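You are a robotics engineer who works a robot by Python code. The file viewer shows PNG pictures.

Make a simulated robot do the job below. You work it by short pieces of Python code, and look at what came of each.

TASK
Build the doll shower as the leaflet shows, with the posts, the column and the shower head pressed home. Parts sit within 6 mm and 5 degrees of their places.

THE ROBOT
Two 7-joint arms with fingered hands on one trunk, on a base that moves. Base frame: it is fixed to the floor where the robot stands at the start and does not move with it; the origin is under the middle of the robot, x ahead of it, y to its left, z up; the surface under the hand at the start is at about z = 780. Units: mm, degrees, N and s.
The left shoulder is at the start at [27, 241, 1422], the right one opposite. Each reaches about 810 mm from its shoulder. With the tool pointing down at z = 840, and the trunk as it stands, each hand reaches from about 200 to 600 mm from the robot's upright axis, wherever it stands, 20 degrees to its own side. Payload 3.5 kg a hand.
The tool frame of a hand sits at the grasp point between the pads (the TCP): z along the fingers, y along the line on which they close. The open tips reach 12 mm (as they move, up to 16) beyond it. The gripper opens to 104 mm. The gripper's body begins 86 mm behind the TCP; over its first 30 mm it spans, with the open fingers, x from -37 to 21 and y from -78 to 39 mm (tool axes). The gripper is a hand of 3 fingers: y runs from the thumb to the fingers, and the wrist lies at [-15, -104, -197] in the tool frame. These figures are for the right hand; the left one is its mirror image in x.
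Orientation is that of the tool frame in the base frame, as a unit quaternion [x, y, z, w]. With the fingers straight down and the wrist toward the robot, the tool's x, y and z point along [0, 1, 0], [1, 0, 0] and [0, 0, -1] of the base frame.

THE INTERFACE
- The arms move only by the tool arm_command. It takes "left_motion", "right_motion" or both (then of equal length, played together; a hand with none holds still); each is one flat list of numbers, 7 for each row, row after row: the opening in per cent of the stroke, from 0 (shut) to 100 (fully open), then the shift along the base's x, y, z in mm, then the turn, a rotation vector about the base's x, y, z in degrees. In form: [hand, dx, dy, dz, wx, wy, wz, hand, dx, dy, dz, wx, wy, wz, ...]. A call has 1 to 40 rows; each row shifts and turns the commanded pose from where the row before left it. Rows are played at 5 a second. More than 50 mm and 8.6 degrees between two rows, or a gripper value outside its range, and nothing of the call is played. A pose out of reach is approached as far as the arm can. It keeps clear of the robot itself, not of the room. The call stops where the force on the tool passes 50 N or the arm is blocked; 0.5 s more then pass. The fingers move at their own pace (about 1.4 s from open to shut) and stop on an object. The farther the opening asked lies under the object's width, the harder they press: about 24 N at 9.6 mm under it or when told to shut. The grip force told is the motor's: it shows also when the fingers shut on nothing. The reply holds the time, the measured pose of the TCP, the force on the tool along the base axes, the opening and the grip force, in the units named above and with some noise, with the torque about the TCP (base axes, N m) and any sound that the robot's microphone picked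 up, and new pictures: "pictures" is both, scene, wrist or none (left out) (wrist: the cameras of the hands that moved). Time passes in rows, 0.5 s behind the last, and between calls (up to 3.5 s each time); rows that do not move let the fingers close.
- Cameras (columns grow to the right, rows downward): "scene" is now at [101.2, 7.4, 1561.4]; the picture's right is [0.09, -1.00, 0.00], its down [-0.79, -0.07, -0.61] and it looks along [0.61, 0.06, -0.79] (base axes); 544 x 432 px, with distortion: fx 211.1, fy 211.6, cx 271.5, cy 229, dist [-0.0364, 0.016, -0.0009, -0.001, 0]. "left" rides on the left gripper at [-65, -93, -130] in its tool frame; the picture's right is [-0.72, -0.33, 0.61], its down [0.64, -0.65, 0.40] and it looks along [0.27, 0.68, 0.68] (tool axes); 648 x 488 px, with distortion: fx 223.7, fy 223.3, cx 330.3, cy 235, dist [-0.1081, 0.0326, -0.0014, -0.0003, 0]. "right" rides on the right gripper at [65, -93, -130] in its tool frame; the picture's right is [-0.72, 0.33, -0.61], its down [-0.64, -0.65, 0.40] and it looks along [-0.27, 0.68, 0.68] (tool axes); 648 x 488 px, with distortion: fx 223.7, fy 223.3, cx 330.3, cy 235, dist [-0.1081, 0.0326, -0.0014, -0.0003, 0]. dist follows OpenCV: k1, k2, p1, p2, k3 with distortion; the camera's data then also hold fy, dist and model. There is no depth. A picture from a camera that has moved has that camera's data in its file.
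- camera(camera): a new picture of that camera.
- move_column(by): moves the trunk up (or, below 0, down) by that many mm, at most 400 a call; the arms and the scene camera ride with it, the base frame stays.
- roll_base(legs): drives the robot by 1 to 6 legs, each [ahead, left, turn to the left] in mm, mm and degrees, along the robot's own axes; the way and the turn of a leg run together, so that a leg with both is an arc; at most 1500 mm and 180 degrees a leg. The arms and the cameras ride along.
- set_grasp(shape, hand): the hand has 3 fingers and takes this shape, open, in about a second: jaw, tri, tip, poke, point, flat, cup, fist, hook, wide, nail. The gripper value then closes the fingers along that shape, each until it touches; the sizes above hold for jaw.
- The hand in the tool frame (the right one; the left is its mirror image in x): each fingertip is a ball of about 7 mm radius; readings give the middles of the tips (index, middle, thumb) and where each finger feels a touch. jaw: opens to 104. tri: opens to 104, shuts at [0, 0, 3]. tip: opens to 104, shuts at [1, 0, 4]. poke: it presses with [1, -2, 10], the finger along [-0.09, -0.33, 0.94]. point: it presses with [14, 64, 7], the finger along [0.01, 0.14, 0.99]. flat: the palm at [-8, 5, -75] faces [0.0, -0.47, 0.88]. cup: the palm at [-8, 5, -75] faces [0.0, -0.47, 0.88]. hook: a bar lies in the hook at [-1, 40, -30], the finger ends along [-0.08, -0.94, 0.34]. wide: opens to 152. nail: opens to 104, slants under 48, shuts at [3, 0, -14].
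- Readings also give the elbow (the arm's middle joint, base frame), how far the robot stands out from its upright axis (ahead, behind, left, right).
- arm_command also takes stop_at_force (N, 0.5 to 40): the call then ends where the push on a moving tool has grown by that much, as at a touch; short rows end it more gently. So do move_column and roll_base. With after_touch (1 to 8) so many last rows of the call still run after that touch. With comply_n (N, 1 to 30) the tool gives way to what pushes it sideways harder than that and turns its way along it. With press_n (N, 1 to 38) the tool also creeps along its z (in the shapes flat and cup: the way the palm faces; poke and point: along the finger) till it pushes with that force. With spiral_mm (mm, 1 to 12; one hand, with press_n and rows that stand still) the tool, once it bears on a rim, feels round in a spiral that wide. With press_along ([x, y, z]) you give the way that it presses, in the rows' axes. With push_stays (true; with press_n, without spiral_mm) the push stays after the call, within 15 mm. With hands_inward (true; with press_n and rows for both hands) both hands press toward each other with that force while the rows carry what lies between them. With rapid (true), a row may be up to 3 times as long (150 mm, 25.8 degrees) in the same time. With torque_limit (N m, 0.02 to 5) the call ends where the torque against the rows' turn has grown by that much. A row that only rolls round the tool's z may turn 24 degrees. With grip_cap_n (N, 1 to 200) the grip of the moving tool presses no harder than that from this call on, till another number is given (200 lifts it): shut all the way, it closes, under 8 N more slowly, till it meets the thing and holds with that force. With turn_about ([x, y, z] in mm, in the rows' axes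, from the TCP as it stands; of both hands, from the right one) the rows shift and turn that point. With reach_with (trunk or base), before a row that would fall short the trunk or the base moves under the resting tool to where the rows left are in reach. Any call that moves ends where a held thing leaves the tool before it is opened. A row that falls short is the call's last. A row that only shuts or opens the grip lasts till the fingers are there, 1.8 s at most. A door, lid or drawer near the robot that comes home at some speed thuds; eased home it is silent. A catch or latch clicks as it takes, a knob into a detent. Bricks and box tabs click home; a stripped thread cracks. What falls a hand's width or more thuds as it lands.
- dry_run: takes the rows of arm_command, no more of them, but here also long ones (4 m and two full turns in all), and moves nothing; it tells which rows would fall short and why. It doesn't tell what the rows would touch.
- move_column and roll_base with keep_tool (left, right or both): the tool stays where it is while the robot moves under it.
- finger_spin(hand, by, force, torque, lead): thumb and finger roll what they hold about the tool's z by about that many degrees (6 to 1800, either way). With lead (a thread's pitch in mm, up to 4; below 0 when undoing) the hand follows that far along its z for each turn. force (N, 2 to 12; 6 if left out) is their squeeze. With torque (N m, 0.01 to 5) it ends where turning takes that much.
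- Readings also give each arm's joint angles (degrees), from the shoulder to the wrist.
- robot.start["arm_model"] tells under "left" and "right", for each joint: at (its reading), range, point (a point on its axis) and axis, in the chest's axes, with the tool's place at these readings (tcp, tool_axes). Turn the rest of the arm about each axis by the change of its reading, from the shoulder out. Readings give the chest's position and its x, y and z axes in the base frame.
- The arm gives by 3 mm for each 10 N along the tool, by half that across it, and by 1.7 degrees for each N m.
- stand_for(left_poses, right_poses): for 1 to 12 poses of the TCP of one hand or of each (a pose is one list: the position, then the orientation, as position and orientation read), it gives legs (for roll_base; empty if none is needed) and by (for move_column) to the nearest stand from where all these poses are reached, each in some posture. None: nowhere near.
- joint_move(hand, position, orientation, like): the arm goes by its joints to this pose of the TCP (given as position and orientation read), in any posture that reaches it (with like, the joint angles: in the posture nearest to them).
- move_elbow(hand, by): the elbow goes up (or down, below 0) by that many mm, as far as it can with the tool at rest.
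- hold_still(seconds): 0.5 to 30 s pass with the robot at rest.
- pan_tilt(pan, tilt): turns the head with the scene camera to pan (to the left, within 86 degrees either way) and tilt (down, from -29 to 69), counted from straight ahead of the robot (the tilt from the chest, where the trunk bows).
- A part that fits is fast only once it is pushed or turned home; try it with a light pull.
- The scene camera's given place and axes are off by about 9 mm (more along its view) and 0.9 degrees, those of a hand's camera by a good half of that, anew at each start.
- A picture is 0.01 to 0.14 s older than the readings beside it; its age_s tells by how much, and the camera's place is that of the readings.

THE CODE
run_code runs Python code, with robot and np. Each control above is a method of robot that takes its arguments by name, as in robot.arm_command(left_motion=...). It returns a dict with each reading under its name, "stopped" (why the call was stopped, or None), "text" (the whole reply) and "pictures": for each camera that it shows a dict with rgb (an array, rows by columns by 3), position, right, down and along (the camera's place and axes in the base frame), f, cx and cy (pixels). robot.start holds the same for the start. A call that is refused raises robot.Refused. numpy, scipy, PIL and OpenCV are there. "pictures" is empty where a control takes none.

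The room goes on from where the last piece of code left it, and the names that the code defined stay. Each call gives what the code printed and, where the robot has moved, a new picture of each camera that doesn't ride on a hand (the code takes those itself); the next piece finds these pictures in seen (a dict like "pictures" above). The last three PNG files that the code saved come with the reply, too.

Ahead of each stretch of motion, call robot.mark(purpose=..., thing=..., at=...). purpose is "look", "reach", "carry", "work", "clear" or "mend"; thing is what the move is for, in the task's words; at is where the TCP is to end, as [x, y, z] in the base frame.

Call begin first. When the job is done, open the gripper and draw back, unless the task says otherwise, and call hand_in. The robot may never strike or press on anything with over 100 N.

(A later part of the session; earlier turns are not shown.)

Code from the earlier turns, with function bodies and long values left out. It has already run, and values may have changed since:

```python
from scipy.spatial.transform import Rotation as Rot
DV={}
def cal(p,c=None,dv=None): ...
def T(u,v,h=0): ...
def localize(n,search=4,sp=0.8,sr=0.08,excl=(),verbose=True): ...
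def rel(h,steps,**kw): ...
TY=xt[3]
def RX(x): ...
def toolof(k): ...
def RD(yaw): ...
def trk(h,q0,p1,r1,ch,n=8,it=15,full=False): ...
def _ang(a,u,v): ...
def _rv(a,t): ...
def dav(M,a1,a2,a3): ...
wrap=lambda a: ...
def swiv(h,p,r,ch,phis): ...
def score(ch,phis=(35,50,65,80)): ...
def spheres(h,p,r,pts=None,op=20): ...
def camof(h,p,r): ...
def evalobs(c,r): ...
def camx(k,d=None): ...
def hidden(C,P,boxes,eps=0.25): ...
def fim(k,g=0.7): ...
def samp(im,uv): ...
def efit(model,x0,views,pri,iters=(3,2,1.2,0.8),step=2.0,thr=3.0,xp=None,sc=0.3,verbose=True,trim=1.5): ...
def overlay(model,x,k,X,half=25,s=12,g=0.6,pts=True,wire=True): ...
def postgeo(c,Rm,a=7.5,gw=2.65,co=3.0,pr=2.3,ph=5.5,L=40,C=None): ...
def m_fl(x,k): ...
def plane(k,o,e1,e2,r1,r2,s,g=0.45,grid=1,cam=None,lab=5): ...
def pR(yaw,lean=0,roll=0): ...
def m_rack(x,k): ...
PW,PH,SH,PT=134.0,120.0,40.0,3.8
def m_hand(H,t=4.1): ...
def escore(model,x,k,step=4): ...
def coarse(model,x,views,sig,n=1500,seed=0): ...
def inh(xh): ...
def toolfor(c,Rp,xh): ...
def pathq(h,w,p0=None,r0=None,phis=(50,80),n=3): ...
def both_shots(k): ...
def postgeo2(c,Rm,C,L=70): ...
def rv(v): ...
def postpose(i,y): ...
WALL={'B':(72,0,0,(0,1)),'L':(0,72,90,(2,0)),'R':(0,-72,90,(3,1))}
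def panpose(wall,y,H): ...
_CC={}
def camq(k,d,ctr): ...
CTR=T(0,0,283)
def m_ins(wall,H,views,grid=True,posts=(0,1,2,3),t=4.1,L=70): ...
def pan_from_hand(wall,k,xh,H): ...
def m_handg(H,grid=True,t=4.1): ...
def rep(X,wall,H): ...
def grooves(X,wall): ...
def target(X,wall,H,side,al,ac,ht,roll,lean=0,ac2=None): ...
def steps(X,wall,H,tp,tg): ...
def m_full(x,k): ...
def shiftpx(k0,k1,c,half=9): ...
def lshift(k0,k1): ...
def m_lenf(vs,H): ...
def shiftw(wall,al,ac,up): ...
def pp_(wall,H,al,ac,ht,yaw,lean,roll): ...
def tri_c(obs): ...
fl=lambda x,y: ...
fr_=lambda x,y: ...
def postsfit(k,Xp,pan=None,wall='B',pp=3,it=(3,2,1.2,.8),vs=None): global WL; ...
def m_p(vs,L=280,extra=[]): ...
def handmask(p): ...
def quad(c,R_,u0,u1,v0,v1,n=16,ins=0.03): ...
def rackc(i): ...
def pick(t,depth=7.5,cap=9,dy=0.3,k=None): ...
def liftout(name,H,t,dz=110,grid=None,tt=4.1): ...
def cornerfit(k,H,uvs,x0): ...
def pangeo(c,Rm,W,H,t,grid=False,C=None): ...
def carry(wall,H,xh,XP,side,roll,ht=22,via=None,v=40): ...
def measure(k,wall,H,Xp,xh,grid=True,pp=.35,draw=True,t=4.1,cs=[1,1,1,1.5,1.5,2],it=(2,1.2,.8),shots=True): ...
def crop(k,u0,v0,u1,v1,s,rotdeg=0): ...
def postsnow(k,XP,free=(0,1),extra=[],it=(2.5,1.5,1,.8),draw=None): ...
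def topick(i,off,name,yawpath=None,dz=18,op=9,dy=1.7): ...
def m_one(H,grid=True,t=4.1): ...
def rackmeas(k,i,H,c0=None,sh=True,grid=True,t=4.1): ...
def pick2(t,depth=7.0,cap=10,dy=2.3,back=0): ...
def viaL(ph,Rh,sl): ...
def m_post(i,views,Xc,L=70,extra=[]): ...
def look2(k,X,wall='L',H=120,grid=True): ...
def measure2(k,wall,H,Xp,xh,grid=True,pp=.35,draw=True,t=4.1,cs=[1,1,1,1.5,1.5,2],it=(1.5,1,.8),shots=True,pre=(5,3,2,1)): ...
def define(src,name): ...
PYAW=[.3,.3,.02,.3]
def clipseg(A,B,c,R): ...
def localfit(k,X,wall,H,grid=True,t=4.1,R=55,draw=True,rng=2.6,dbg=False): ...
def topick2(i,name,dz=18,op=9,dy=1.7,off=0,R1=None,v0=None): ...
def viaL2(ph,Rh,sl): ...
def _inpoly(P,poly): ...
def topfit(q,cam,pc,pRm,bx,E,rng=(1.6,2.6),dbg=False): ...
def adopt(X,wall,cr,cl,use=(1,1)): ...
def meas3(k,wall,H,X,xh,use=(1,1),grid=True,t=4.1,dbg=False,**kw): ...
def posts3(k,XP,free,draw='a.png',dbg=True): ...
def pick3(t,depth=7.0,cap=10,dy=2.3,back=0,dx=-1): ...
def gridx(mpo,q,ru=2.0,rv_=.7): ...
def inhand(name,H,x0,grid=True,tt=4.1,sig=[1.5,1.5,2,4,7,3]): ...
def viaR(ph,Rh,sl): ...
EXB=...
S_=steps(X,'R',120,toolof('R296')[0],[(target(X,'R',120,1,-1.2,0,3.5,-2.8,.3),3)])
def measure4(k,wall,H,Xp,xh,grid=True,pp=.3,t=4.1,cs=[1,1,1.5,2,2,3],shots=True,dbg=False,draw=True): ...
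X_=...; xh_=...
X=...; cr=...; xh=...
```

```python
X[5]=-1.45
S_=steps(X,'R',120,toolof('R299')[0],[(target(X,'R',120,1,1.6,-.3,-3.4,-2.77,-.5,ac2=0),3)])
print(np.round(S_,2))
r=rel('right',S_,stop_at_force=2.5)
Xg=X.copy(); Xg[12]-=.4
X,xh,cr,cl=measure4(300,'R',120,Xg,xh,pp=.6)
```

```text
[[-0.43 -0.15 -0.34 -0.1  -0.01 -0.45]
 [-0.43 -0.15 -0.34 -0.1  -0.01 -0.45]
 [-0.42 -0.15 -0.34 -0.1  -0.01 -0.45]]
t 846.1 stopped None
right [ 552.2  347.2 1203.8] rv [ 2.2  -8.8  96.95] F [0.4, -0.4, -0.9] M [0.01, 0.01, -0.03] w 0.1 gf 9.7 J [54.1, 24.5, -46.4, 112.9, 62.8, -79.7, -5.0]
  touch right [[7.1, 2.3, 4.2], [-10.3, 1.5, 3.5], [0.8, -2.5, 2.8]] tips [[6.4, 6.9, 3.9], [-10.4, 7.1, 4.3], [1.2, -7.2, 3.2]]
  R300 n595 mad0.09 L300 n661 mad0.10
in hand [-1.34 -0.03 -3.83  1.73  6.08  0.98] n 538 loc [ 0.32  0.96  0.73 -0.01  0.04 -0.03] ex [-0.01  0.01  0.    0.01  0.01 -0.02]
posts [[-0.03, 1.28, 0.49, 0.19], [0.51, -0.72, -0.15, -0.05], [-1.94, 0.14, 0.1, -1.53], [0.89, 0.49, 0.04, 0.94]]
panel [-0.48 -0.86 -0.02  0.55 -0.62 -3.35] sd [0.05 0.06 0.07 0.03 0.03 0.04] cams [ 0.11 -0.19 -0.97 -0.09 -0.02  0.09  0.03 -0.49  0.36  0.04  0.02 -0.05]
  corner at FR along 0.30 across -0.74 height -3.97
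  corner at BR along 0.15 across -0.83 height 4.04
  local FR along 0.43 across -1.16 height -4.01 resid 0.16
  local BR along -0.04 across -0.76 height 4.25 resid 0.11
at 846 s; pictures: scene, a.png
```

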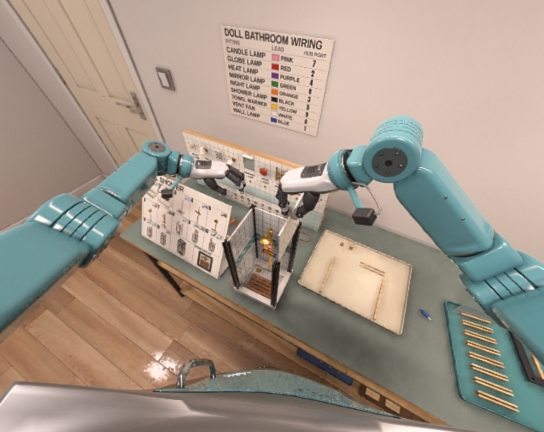

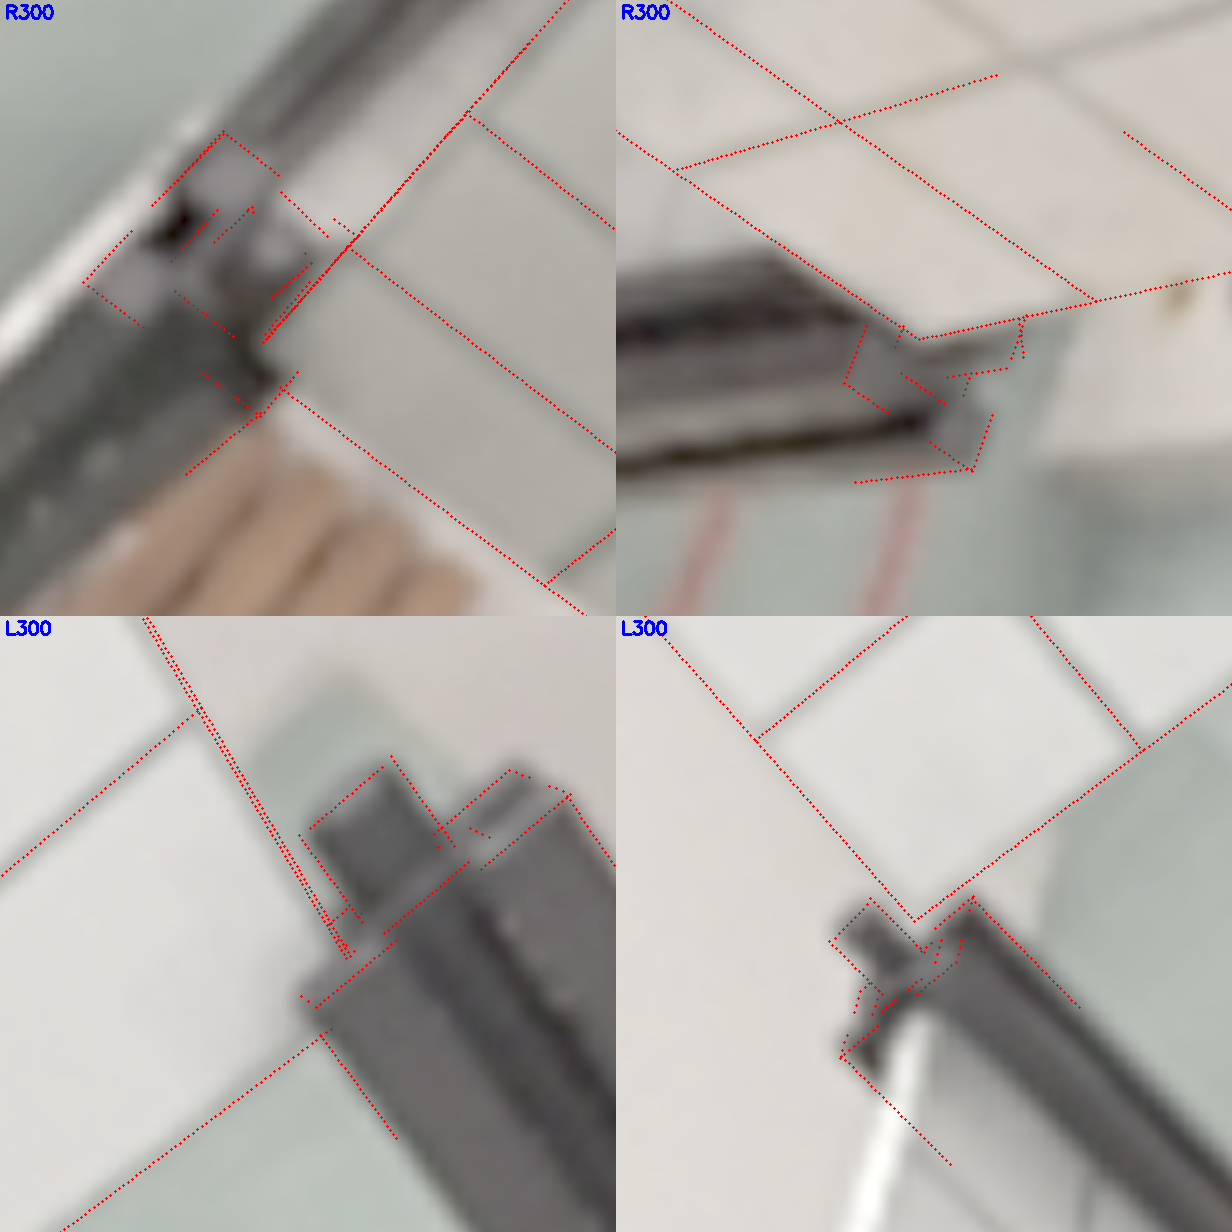

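```python
r=rel('right',[shiftw('R',.8,.15,-.4),shiftw('R',.8,.15,-.4)],stop_at_force=2.0)
Xg=X.copy(); Xg[12]-=.8; Xg[4:6]=[.8,-1.3]; Xg[13]=0.1
X,xh,cr,cl=measure4(301,'R',120,Xg,xh,pp=.6); lshift('L300','L301')
```

```text
t 846.6 stopped None
right [ 552.1  348.  1203.1] rv [ 2.2  -8.8  97.06] F [-0.1, -0.2, -0.3] M [-0.01, -0.01, -0.04] w 0.1 gf 10.0 J [54.0, 24.4, -46.5, 113.0, 62.6, -79.7, -4.8]
  touch right [[6.6, 2.4, 4.1], [-9.9, 2.0, 2.6], [1.2, -2.6, 1.8]] tips [[6.4, 6.9, 3.9], [-10.4, 7.1, 4.3], [1.2, -7.2, 3.2]]
  R301 n607 mad0.09 L301 n667 mad0.10
in hand [-1.27 -0.1  -3.99  1.67  6.24  0.67] n 548 loc [ 0.01  0.38 -0.12 -0.07 -0.02 -0.08] ex [-0.01  0.02  0.02  0.01  0.   -0.01]
posts [[-0.03, 1.28, 0.49, 0.19], [0.44, -0.56, -0.15, -0.07], [-1.94, 0.14, 0.1, -1.53], [0.34, 0.61, 0.04, 0.8]]
panel [ 0.14 -0.73 -0.4   0.49 -0.5  -3.63] sd [0.05 0.06 0.07 0.03 0.03 0.04] cams [-0.09  0.2  -0.87 -0.11  0.03  0.07  0.07 -0.67  0.22  0.04  0.   -0.03]
  corner at FR along 0.34 across -0.81 height -4.68
  corner at BR along 0.71 across -0.77 height 3.98
  local FR along 0.45 across -1.16 height -4.65 resid 0.09
  local BR along 0.37 across 0.00 height 4.07 resid 0.70
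BL [0.03 0.02]; BR [0.02 0.08]; FL [ 0.05 -0.01]; FR [ 0.77 -0.56]; trayBL [-0.02 -0.02]; head [-0.01  0.02]; bg [-0.02  0.02] [ 0.01 -0.02]
at 847 s; pictures: scene, a.png
```

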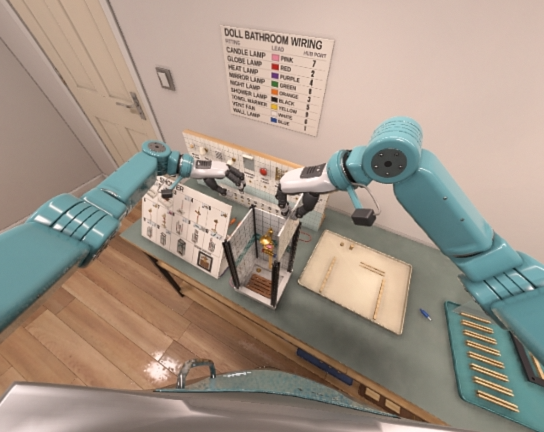

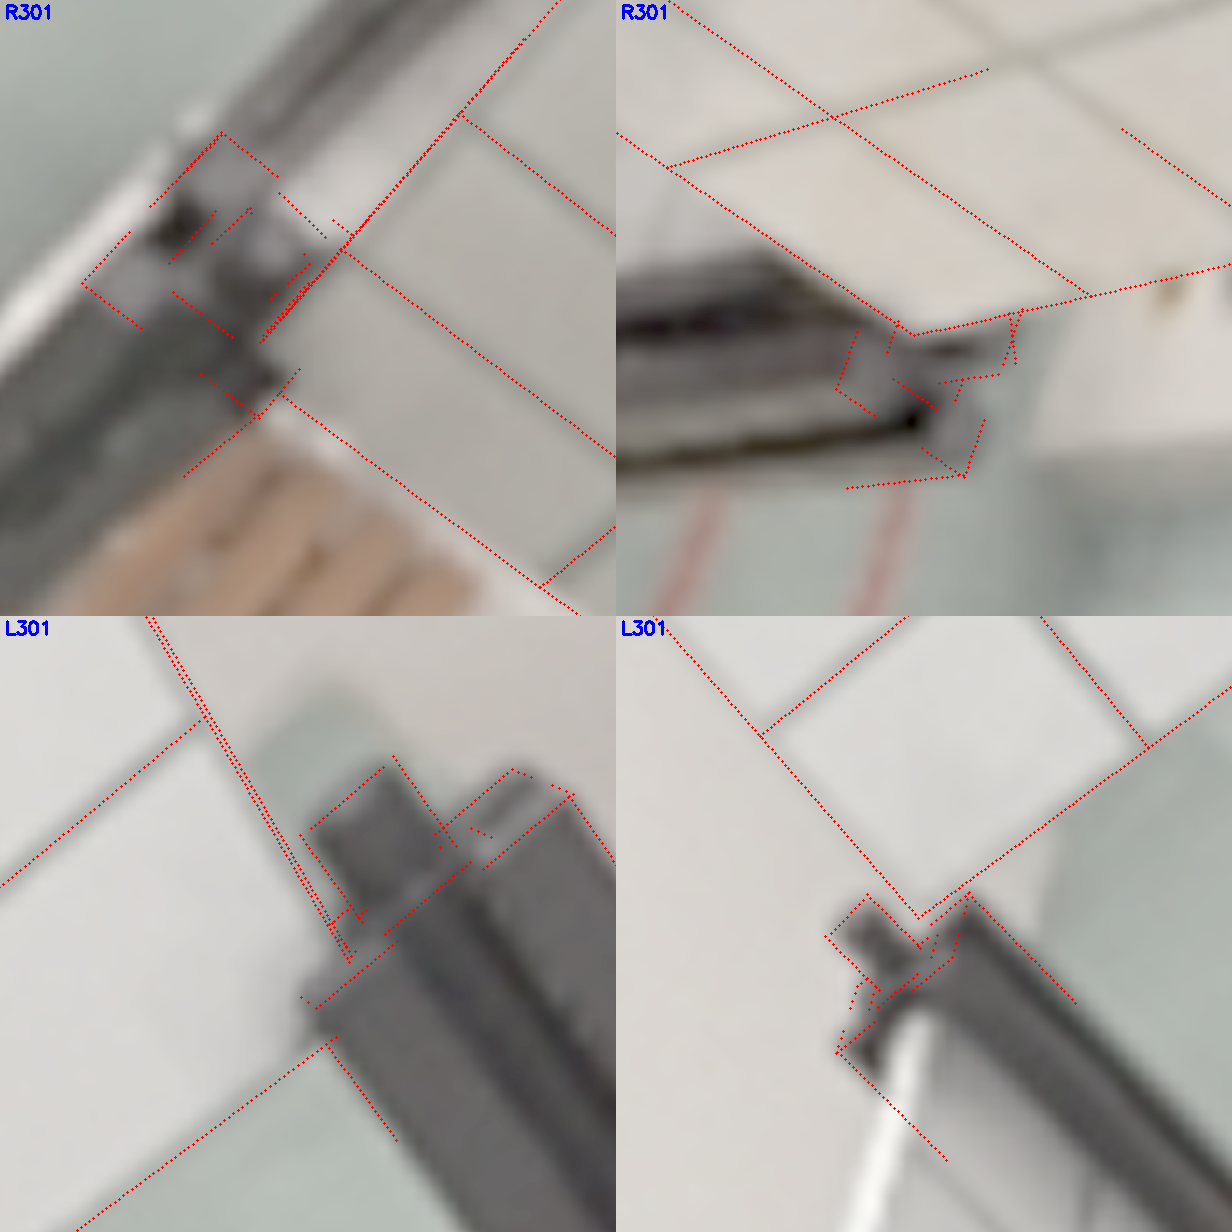

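```python
r=rel('right',[shiftw('R',.3,.25,-1.5),shiftw('R',0,0,-1.8),shiftw('R',0,0,-1.8),shiftw('R',0,0,-1.8)],stop_at_force=1.8)
Xg=X.copy(); Xg[12]-=.6; Xg[4:6]=[.8,-1.3]; Xg[13]=0.1
X,xh,cr,cl=measure4(302,'R',120,Xg,xh,pp=.5,cs=[1,1,2,2,2,4]); lshift('L301','L302')
```

```text
t 847.9 stopped None
right [ 549.4  348.6 1196.1] rv [ 2.2  -8.8  97.06] F [0.7, 0.8, -0.5] M [-0.03, -0.03, -0.02] w 0.2 gf 10.3 J [53.1, 24.6, -47.0, 113.1, 61.9, -78.9, -5.1]
  touch right [[7.7, 2.1, 4.2], [-10.0, 2.4, 3.1], [0.8, -2.3, 2.5]] tips [[7.3, 6.5, 4.0], [-10.4, 7.1, 4.3], [1.2, -7.2, 3.2]]
  R302 n562 mad0.10 L302 n611 mad0.11
in hand [-1.07 -0.15 -4.24  1.18  6.19  1.13] n 535 loc [0.24 0.85 0.4  0.01 0.09 0.02] ex [-0.01  0.02  0.01  0.01  0.01 -0.01]
posts [[-0.03, 1.28, 0.49, 0.19], [0.5, -0.54, -0.15, -0.08], [-1.94, 0.14, 0.1, -1.53], [-0.16, 0.42, 0.04, 0.79]]
panel [ 2.37 -0.32 -7.55  0.04 -0.5  -3.23] sd [0.05 0.06 0.07 0.04 0.04 0.04] cams [ 0.13 -0.04 -0.89 -0.13  0.04  0.04  0.18 -0.72  0.23  0.05 -0.02 -0.03]
  corner at FR along 2.11 across -0.72 height -11.37
  corner at BR along 2.98 across 0.13 height -3.64
  local FR along 0.73 across -2.21 height -11.63 resid 0.68
  local BR along 2.66 across 0.89 height -3.39 resid 0.68
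BL [-0.02 -0.1 ]; BR [0.05 0.05]; FL [-0.15  0.01]; FR [ 3.09 -2.72]; trayBL [0.11 0.02]; head [ 0.02 -0.04]; bg [ 0.02 -0.04] [ 0.01 -0.04]
at 848 s; pictures: scene, a.png
```

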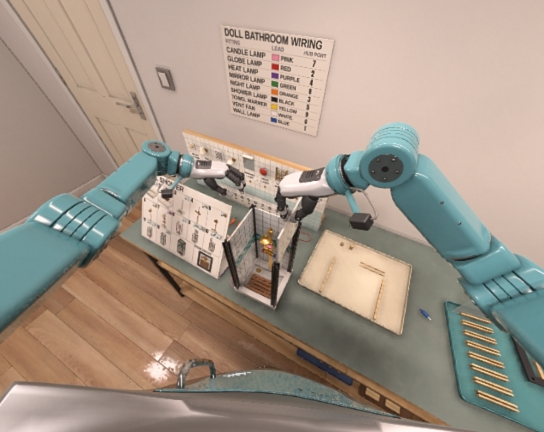

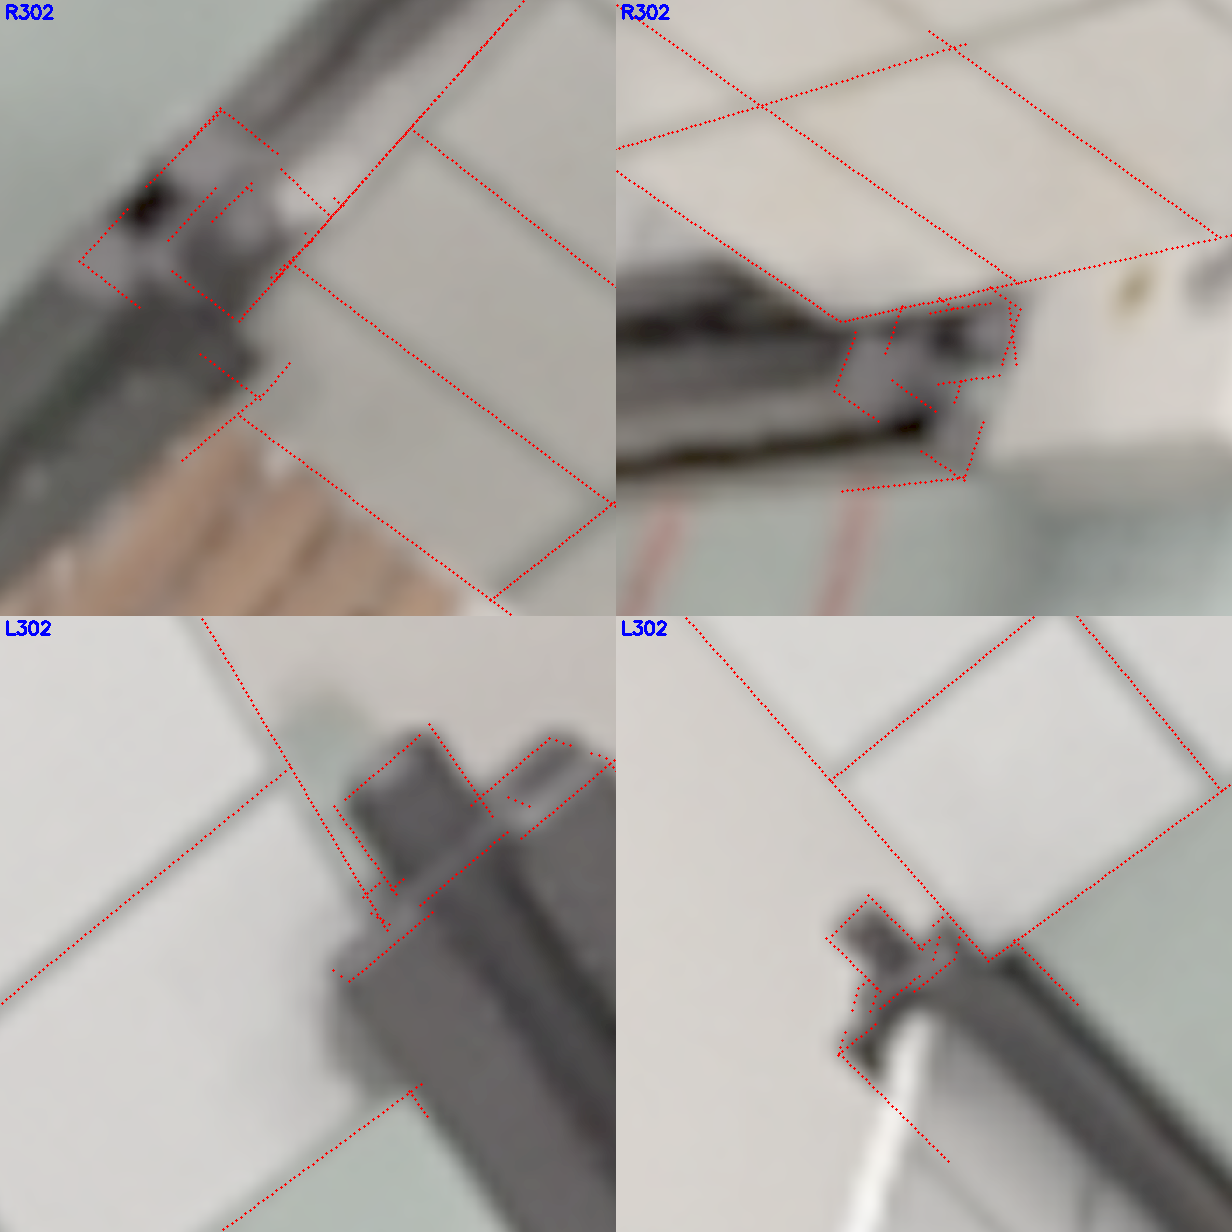

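```python
r=rel('right',[shiftw('R',-1.0,-.3,-.5),shiftw('R',-1.0,0,-.5)],stop_at_force=1.8)
Xg=X.copy(); Xg[12]=-2.1; Xg[4:6]=[.7,-1.0]; Xg[13]=0.4
X,xh,cr,cl=measure4(303,'R',120,Xg,xh,pp=.5,cs=[1,1,2,2,2,4]); lshift('L302','L303')
```

```text
t 848.7 stopped None
right [ 552.   349.  1195.2] rv [ 2.2  -8.8  97.06] F [1.1, -0.7, -0.5] M [-0.03, 0.02, 0.0] w 0.2 gf 10.0 J [53.1, 24.7, -46.9, 112.7, 62.1, -78.7, -5.5]
  touch right [[7.1, 2.1, 4.2], [-9.4, 2.3, 3.2], [1.0, -1.2, 2.8]] tips [[7.3, 6.5, 4.0], [-10.4, 7.1, 4.3], [1.2, -7.2, 3.2]]
  R303 n591 mad0.08 L303 n685 mad0.09
in hand [-1.31 -0.08 -4.02  1.15  6.03  2.3 ] n 524 loc [-0.12  0.04 -0.64  0.05  0.04 -0.04] ex [-0.    0.02  0.01  0.02  0.02 -0.02]
posts [[-0.03, 1.28, 0.49, 0.19], [0.67, -0.46, -0.13, -0.1], [-1.94, 0.14, 0.1, -1.53], [-2.26, 0.53, 0.04, 0.63]]
panel [ 2.5  -0.1  -8.85 -0.04 -0.59 -2.03] sd [0.05 0.06 0.07 0.04 0.03 0.04] cams [ 0.18 -0.01 -1.53 -0.11 -0.03  0.07  0.19 -0.42  0.05  0.07  0.01 -0.03]
  corner at FR along 0.20 across -0.71 height -11.30
  corner at BR along 3.22 across 0.37 height -6.36
  local FR along 0.33 across -1.18 height -11.07 resid 0.08
  local BR along 2.86 across 1.05 height -5.99 resid 0.63
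BL [-0.02 -0.04]; BR [0.04 0.03]; FL [-0.01 -0.06]; FR [ 0.05 -0.06]; trayBL [-0.08 -0.02]; head [-0.05 -0.04]; bg [ 0.01 -0.03] [ 0.06 -0.12]
at 849 s; pictures: scene, a.png
```

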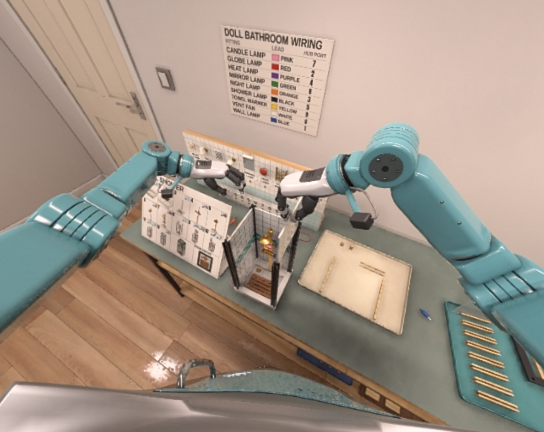

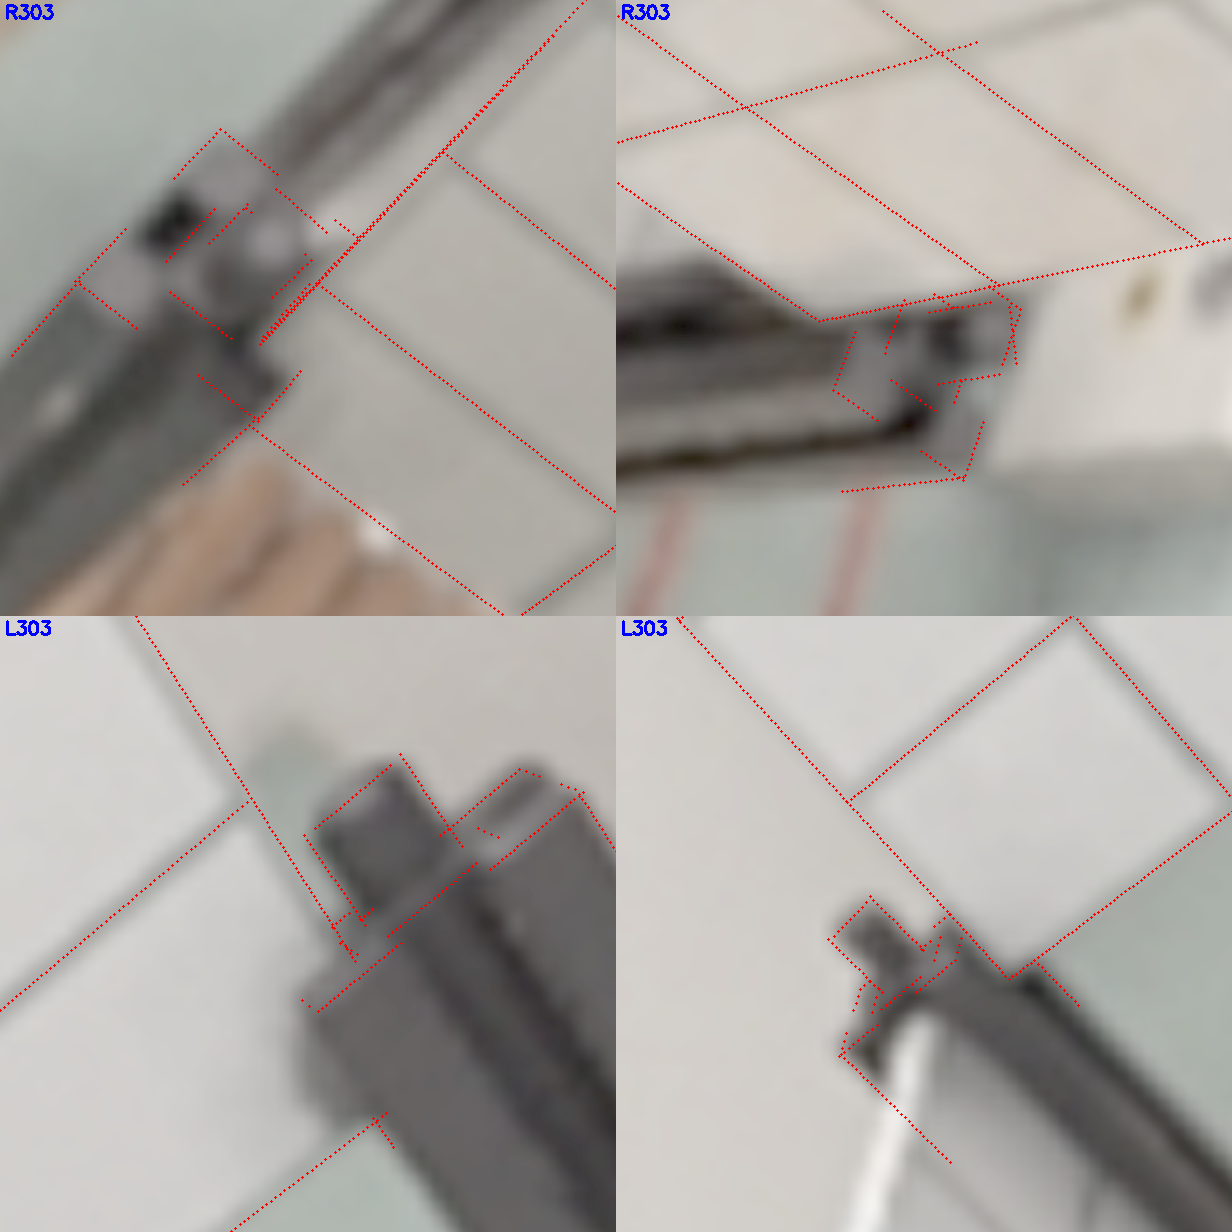

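```python
r=rel('right',[shiftw('R',0,-.25,-.3)+(0,0,-.17),shiftw('R',0,-.25,-.3)+(0,0,-.17)],stop_at_force=1.8)
Xg=X.copy(); Xg[4:6]=[.7,-1.0]
X,xh,cr,cl=measure4(304,'R',120,Xg,xh,pp=.5,cs=[1,1,2,2,2,4]); lshift('L303','L304')
```

```text
t 849.2 stopped None
right [ 552.2  349.1 1195. ] rv [ 2.2  -8.79 96.61] F [-0.2, -0.3, -0.5] M [0.02, -0.03, 0.01] w 0.2 gf 10.2 J [53.0, 24.6, -47.0, 112.9, 61.6, -78.8, -4.9]
  touch right [[7.3, 2.0, 4.3], [-9.3, 2.0, 3.1], [0.3, -2.1, 3.3]] tips [[7.3, 6.5, 4.0], [-10.4, 7.1, 4.3], [1.2, -7.2, 3.2]]
  R304 n605 mad0.09 L304 n683 mad0.10
in hand [-1.35  0.02 -3.83  1.11  6.14  2.45] n 534 loc [ 0.26  1.19 -0.7  -0.08  0.09  0.04] ex [-0.01  0.01 -0.01  0.02  0.04 -0.02]
posts [[-0.03, 1.28, 0.49, 0.19], [0.62, -0.48, -0.12, -0.11], [-1.94, 0.14, 0.1, -1.53], [-2.26, 0.56, 0.04, 0.47]]
panel [ 2.48 -0.13 -8.84  0.43 -0.46 -1.91] sd [0.05 0.06 0.07 0.03 0.03 0.04] cams [ 0.1   0.09 -1.13 -0.13 -0.05  0.07  0.2  -0.39  0.23  0.06  0.02 -0.04]
  corner at FR along 0.17 across -0.21 height -11.15
  corner at BR along 3.13 across -0.18 height -6.50
  local FR along 0.30 across -0.61 height -11.17 resid 0.11
  local BR along 2.81 across 0.29 height -6.57 resid 0.44
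BL [0.04 0.03]; BR [-0.  0.]; FL [-0.09  0.07]; FR [-0.1   0.08]; trayBL [-0.11  0.02]; head [0.   0.02]; bg [-0.03  0.02] [0.   0.01]
at 849 s; pictures: scene, a.png
```

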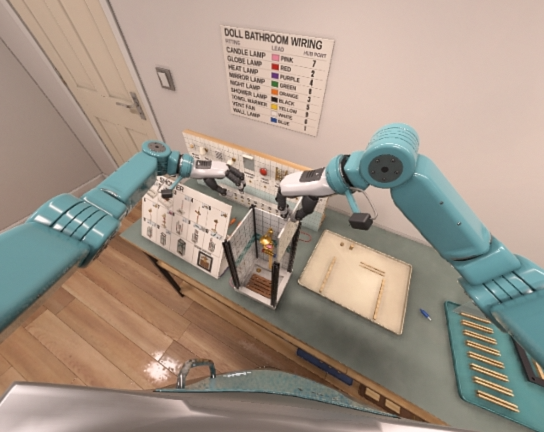

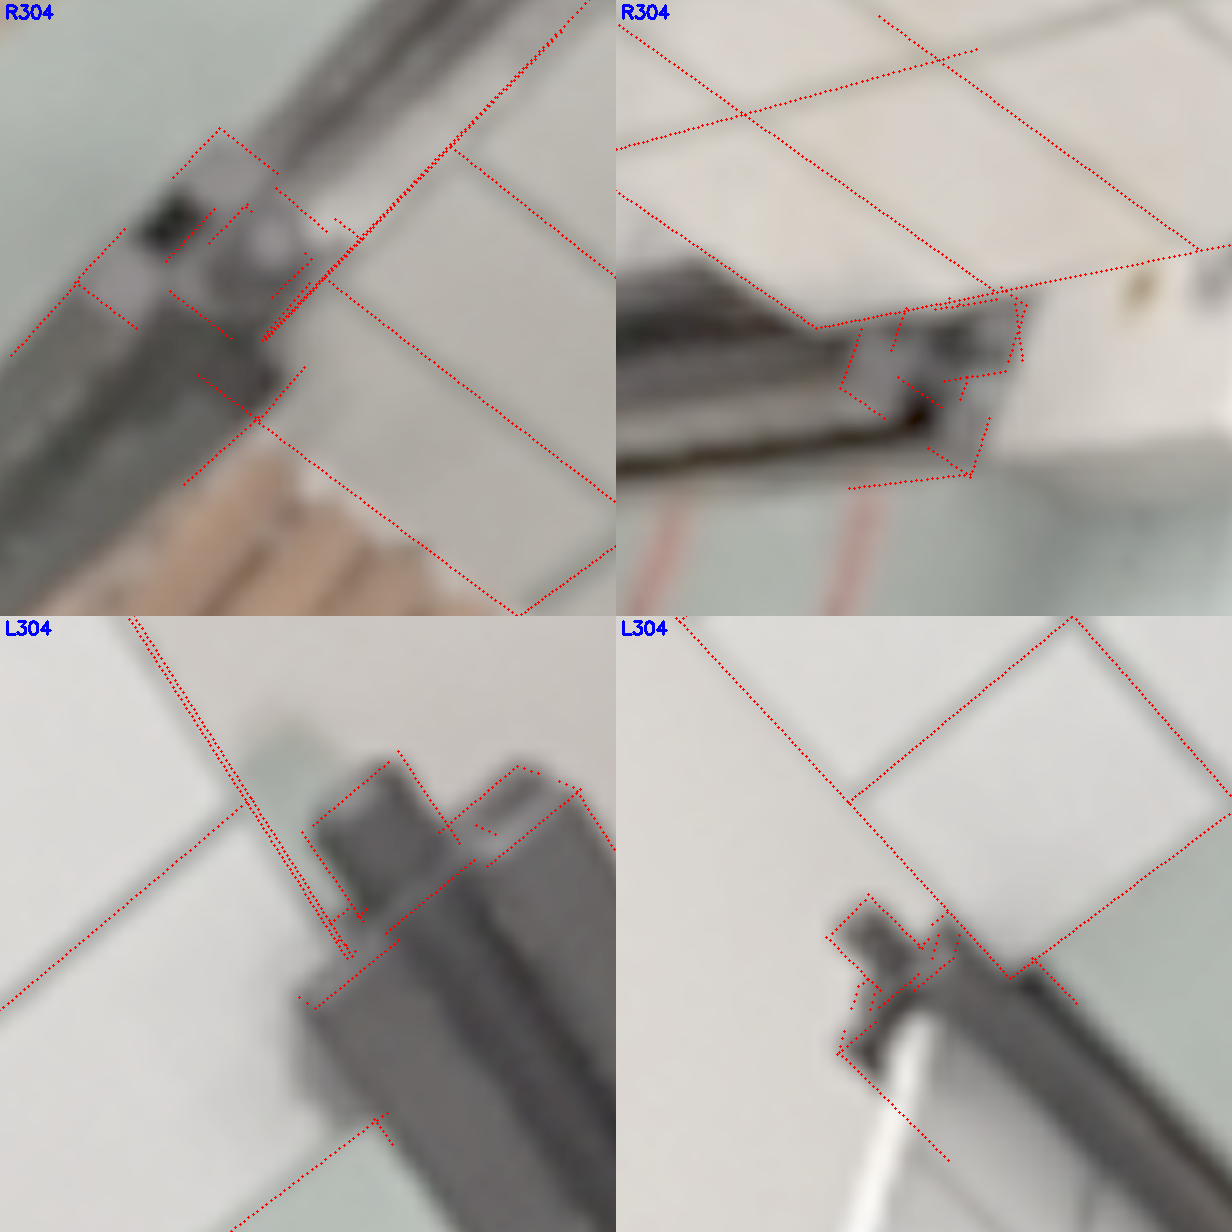

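```python
r=rel('right',[shiftw('R',-.75,0,-.5),shiftw('R',-.75,0,-.5)],stop_at_force=1.8)
Xg=X.copy(); Xg[4:6]=[.7,-.8]
X,xh,cr,cl=measure4(305,'R',120,Xg,xh,pp=.5,cs=[1,1,2,2,2,4]); lshift('L304','L305')
```

```text
t 849.9 stopped None
right [ 554.4  348.6 1192.4] rv [ 2.2  -8.79 96.61] F [0.5, -0.4, -0.8] M [0.0, -0.01, 0.02] w 0.2 gf 10.4 J [52.9, 24.7, -47.0, 112.6, 61.6, -78.5, -5.3]
  touch right [[6.6, 1.4, 4.6], [-9.4, 1.7, 2.6], [0.9, -2.5, 2.8]] tips [[7.3, 6.5, 4.0], [-10.4, 7.1, 4.3], [1.2, -7.2, 3.2]]
  R305 n606 mad0.09 L305 n676 mad0.09
in hand [-1.34  0.02 -3.78  1.07  5.98  2.63] n 543 loc [ 0.19  0.97 -0.16 -0.06  0.07  0.04] ex [-0.    0.   -0.02  0.02  0.04 -0.03]
posts [[-0.03, 1.28, 0.49, 0.19], [0.71, -0.47, -0.11, -0.13], [-1.94, 0.14, 0.1, -1.53], [-2.23, 0.51, 0.02, 0.44]]
panel [  1.75  -0.35 -10.58   0.33  -0.64  -1.69] sd [0.05 0.06 0.07 0.04 0.03 0.04] cams [-0.07  0.01 -0.89 -0.13 -0.01  0.08  0.13 -0.2   0.23  0.06  0.01 -0.04]
  corner at FR along -0.51 across -0.49 height -12.62
  corner at BR along 2.49 across -0.29 height -8.52
  local FR along -0.33 across -0.75 height -12.39 resid 0.14
  local BR along 2.06 across 0.09 height -8.56 resid 0.32
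BL [-0.02  0.  ]; BR [-0.03  0.02]; FL [-0.12  0.08]; FR [-0.15  0.27]; trayBL [-0.01 -0.07]; head [0.   0.01]; bg [ 0.04 -0.  ] [-0.02  0.06]
at 850 s; pictures: scene, a.png
```

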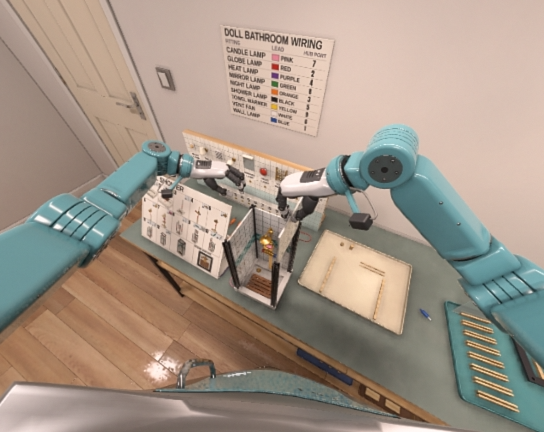

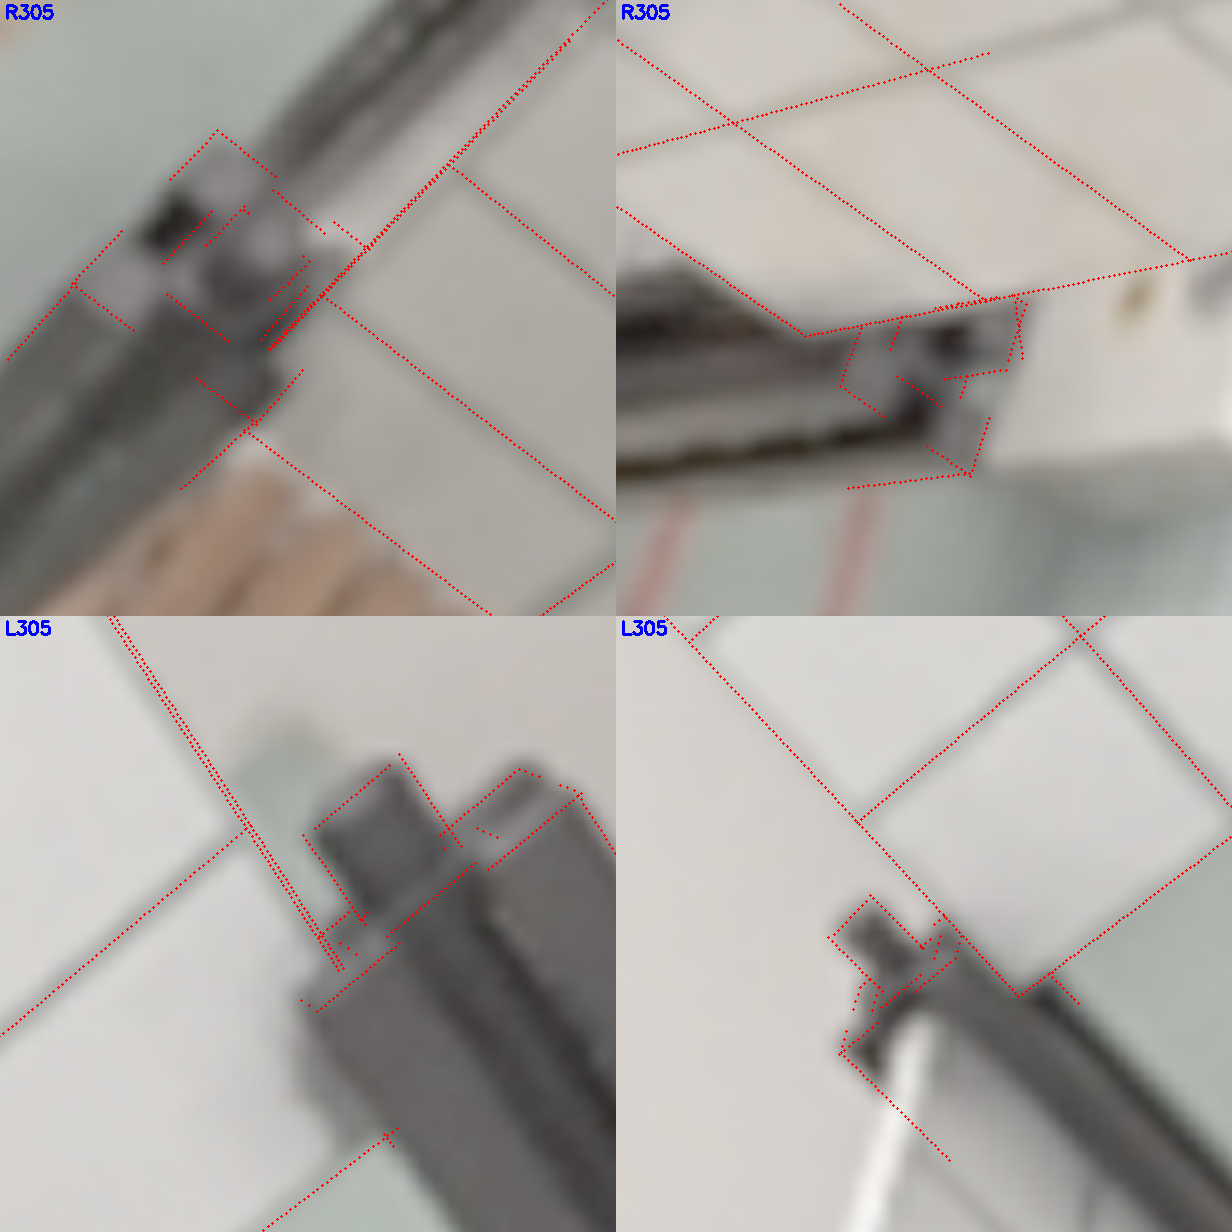

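```python
S_=steps(X,'R',120,toolof('R305')[0],[(target(X,'R',120,-1,1.3,0,-16,-1.0,-.4,ac2=-.3),3),(target(X,'R',120,-1,1.2,0,-40,0,0,ac2=-.3),4)])
print(np.round(S_,2))
r=rel('right',S_,stop_at_force=2.0)
X,xh,cr,cl=measure4(306,'R',120,X,xh,pp=.5,cs=[1,1,2,2,2,4]); lshift('L305','L306')
```

```text
[[ 0.83  0.33 -2.21 -0.1   0.22  0.01]
 [ 0.83  0.33 -2.21 -0.1   0.22  0.01]
 [ 0.83  0.33 -2.21 -0.1   0.22  0.01]
 [ 0.51  0.25 -5.69 -0.12  0.24  0.  ]
 [ 0.51  0.25 -5.69 -0.12  0.24  0.  ]
 [ 0.51  0.25 -5.7  -0.12  0.24  0.  ]
 [ 0.51  0.25 -5.7  -0.12  0.24  0.  ]]
t 851.9 stopped None
right [ 557.6  351.5 1164. ] rv [ 2.75 -6.95 96.54] F [-0.5, 0.1, 0.2] M [0.02, 0.02, 0.0] w 0.1 gf 10.2 J [50.3, 24.8, -48.2, 109.4, 61.0, -75.7, -8.1]
  touch right [[7.0, 1.8, 4.7], [-10.8, 2.3, 4.0], [1.4, -1.3, 3.7]] tips [[7.3, 6.5, 4.0], [-10.4, 7.1, 4.3], [1.2, -7.2, 3.2]]
  R306 n594 mad0.08 L306 n642 mad0.10
in hand [-1.45 -0.08 -3.79  0.86  6.14  3.88] n 531 loc [ 1.23  0.03  0.03 -0.    0.14  0.1 ] ex [-0.03  0.03  0.04  0.01 -0.01  0.  ]
posts [[-0.03, 1.28, 0.49, 0.19], [0.81, -0.94, -0.13, -0.16], [-1.94, 0.14, 0.1, -1.53], [-2.38, 0.31, 0.01, 0.78]]
panel [  2.08  -1.15 -40.39   0.2    0.11   0.98] sd [0.05 0.06 0.07 0.03 0.03 0.03] cams [ 0.19 -0.45 -0.3  -0.04  0.12  0.01 -0.18  0.53  0.6  -0.   -0.04 -0.02]
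  corner at FR along -0.31 across -1.29 height -39.29
  corner at BR along 2.90 across -0.47 height -41.42
  local FR along -0.03 across -1.09 height -39.32 resid 0.67
  local BR along 3.03 across 0.53 height -41.34 resid 0.56
BL [-0.01  0.03]; BR [-0.05  1.83]; FL [-0.03  0.03]; FR [-0.09  0.24]; trayBL [0.03 0.03]; head [-0.02  0.04]; bg [-0.    0.02] [0.03 0.02]
at 852 s; pictures: scene, a.png
```

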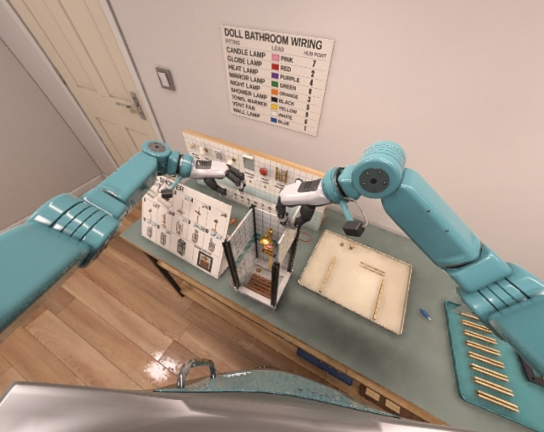

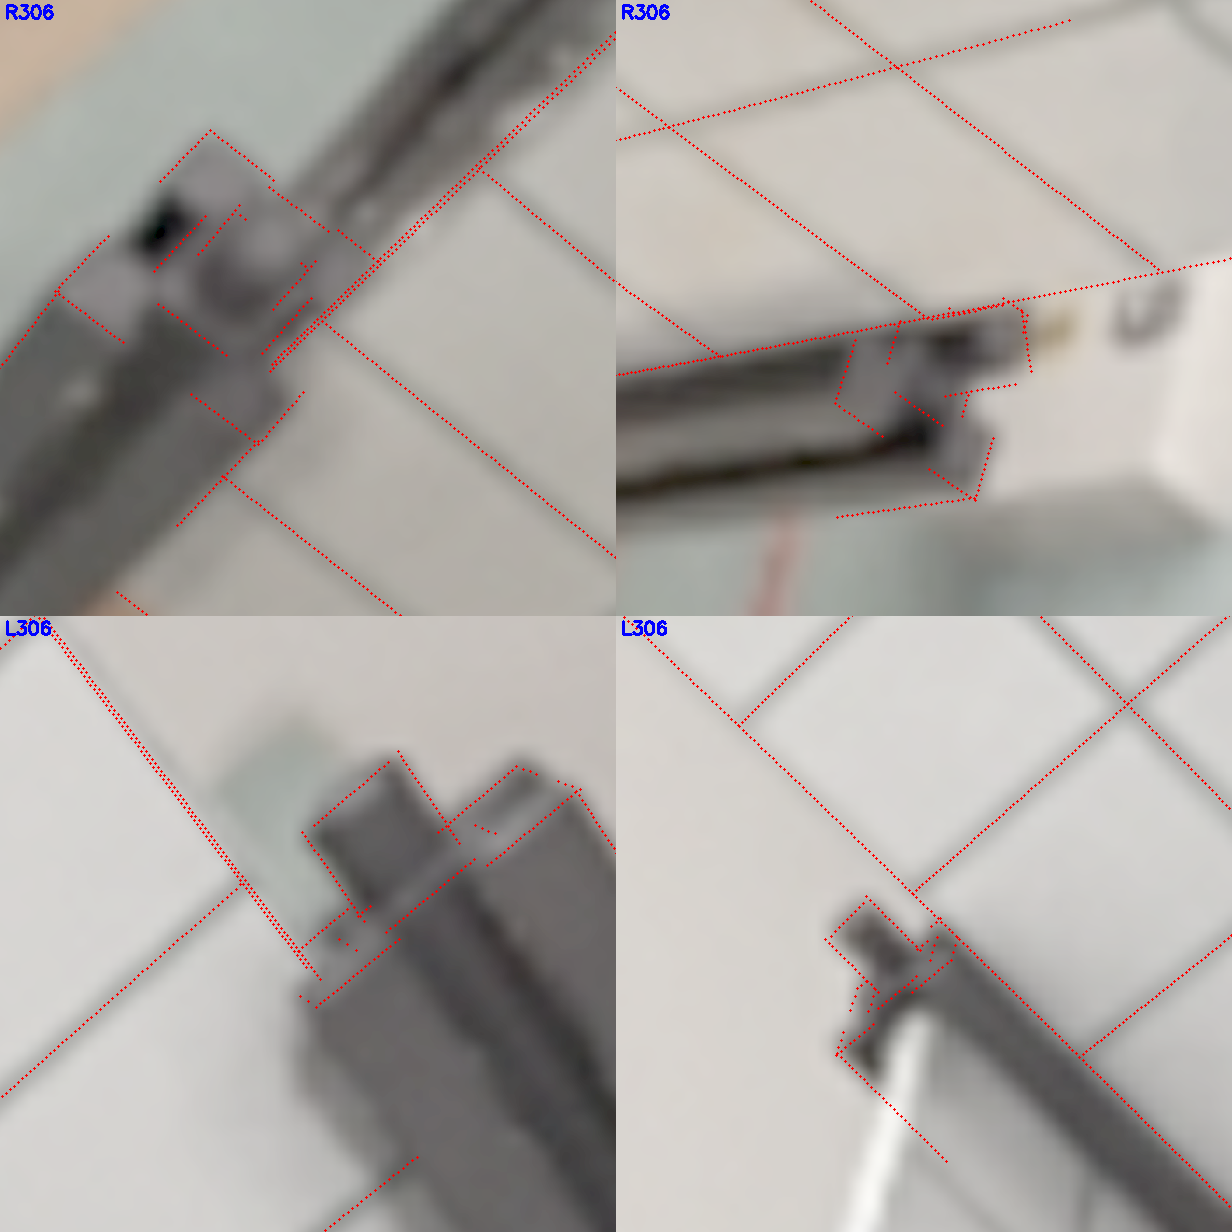

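```python
r=rel('right',[shiftw('R',0,-.25,-1)+(0,0,-.3),shiftw('R',-.6,0,-1),shiftw('R',-.6,0,-1)],stop_at_force=1.8)
X,xh,cr,cl=measure4(307,'R',120,X,xh,pp=.5,cs=[1,1,2,2,2,4]); lshift('L306','L307')
```

```text
t 852.8 stopped None
right [ 559.9  349.8 1160.8] rv [ 2.75 -6.95 96.54] F [0.3, -0.1, -1.7] M [-0.01, 0.01, -0.01] w 0.1 gf 10.2 J [50.0, 24.9, -48.2, 109.1, 61.0, -75.3, -8.6]
  touch right [[7.9, 1.6, 4.8], [-11.5, 2.6, 4.4], [0.5, -2.2, 2.8]] tips [[7.3, 6.5, 4.0], [-10.4, 7.1, 4.3], [1.2, -7.2, 3.2]]
  R307 n602 mad0.08 L307 n655 mad0.10
in hand [-1.48 -0.08 -3.79  0.82  6.06  4.38] n 531 loc [-0.    1.04  0.74  0.    0.01 -0.01] ex [-0.    0.01 -0.01  0.02  0.03 -0.01]
posts [[-0.03, 1.28, 0.49, 0.19], [0.52, -0.34, -0.12, -0.17], [-1.94, 0.14, 0.1, -1.53], [-2.04, 0.51, 0.01, 0.55]]
panel [  2.    -0.57 -43.16   0.13   0.13   1.45] sd [0.05 0.06 0.07 0.03 0.03 0.03] cams [-0.11  0.11 -1.08 -0.11 -0.03  0.06  0.17 -0.44  0.22  0.07  0.   -0.03]
  corner at FR along -0.05 across -0.96 height -41.51
  corner at BR along 2.55 across -0.40 height -44.74
  local FR along 0.11 across -1.07 height -41.37 resid 0.00
  local BR along 2.64 across 0.74 height -44.72 resid 0.10
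BL [ 0.03 -0.01]; BR [1.08 1.33]; FL [ 0.02 -0.05]; FR [0.01 0.05]; trayBL [0.05 0.01]; head [ 0.09 -0.08]; bg [-0.01 -0.02] [ 0.04 -0.08]
at 853 s; pictures: scene, a.png
```

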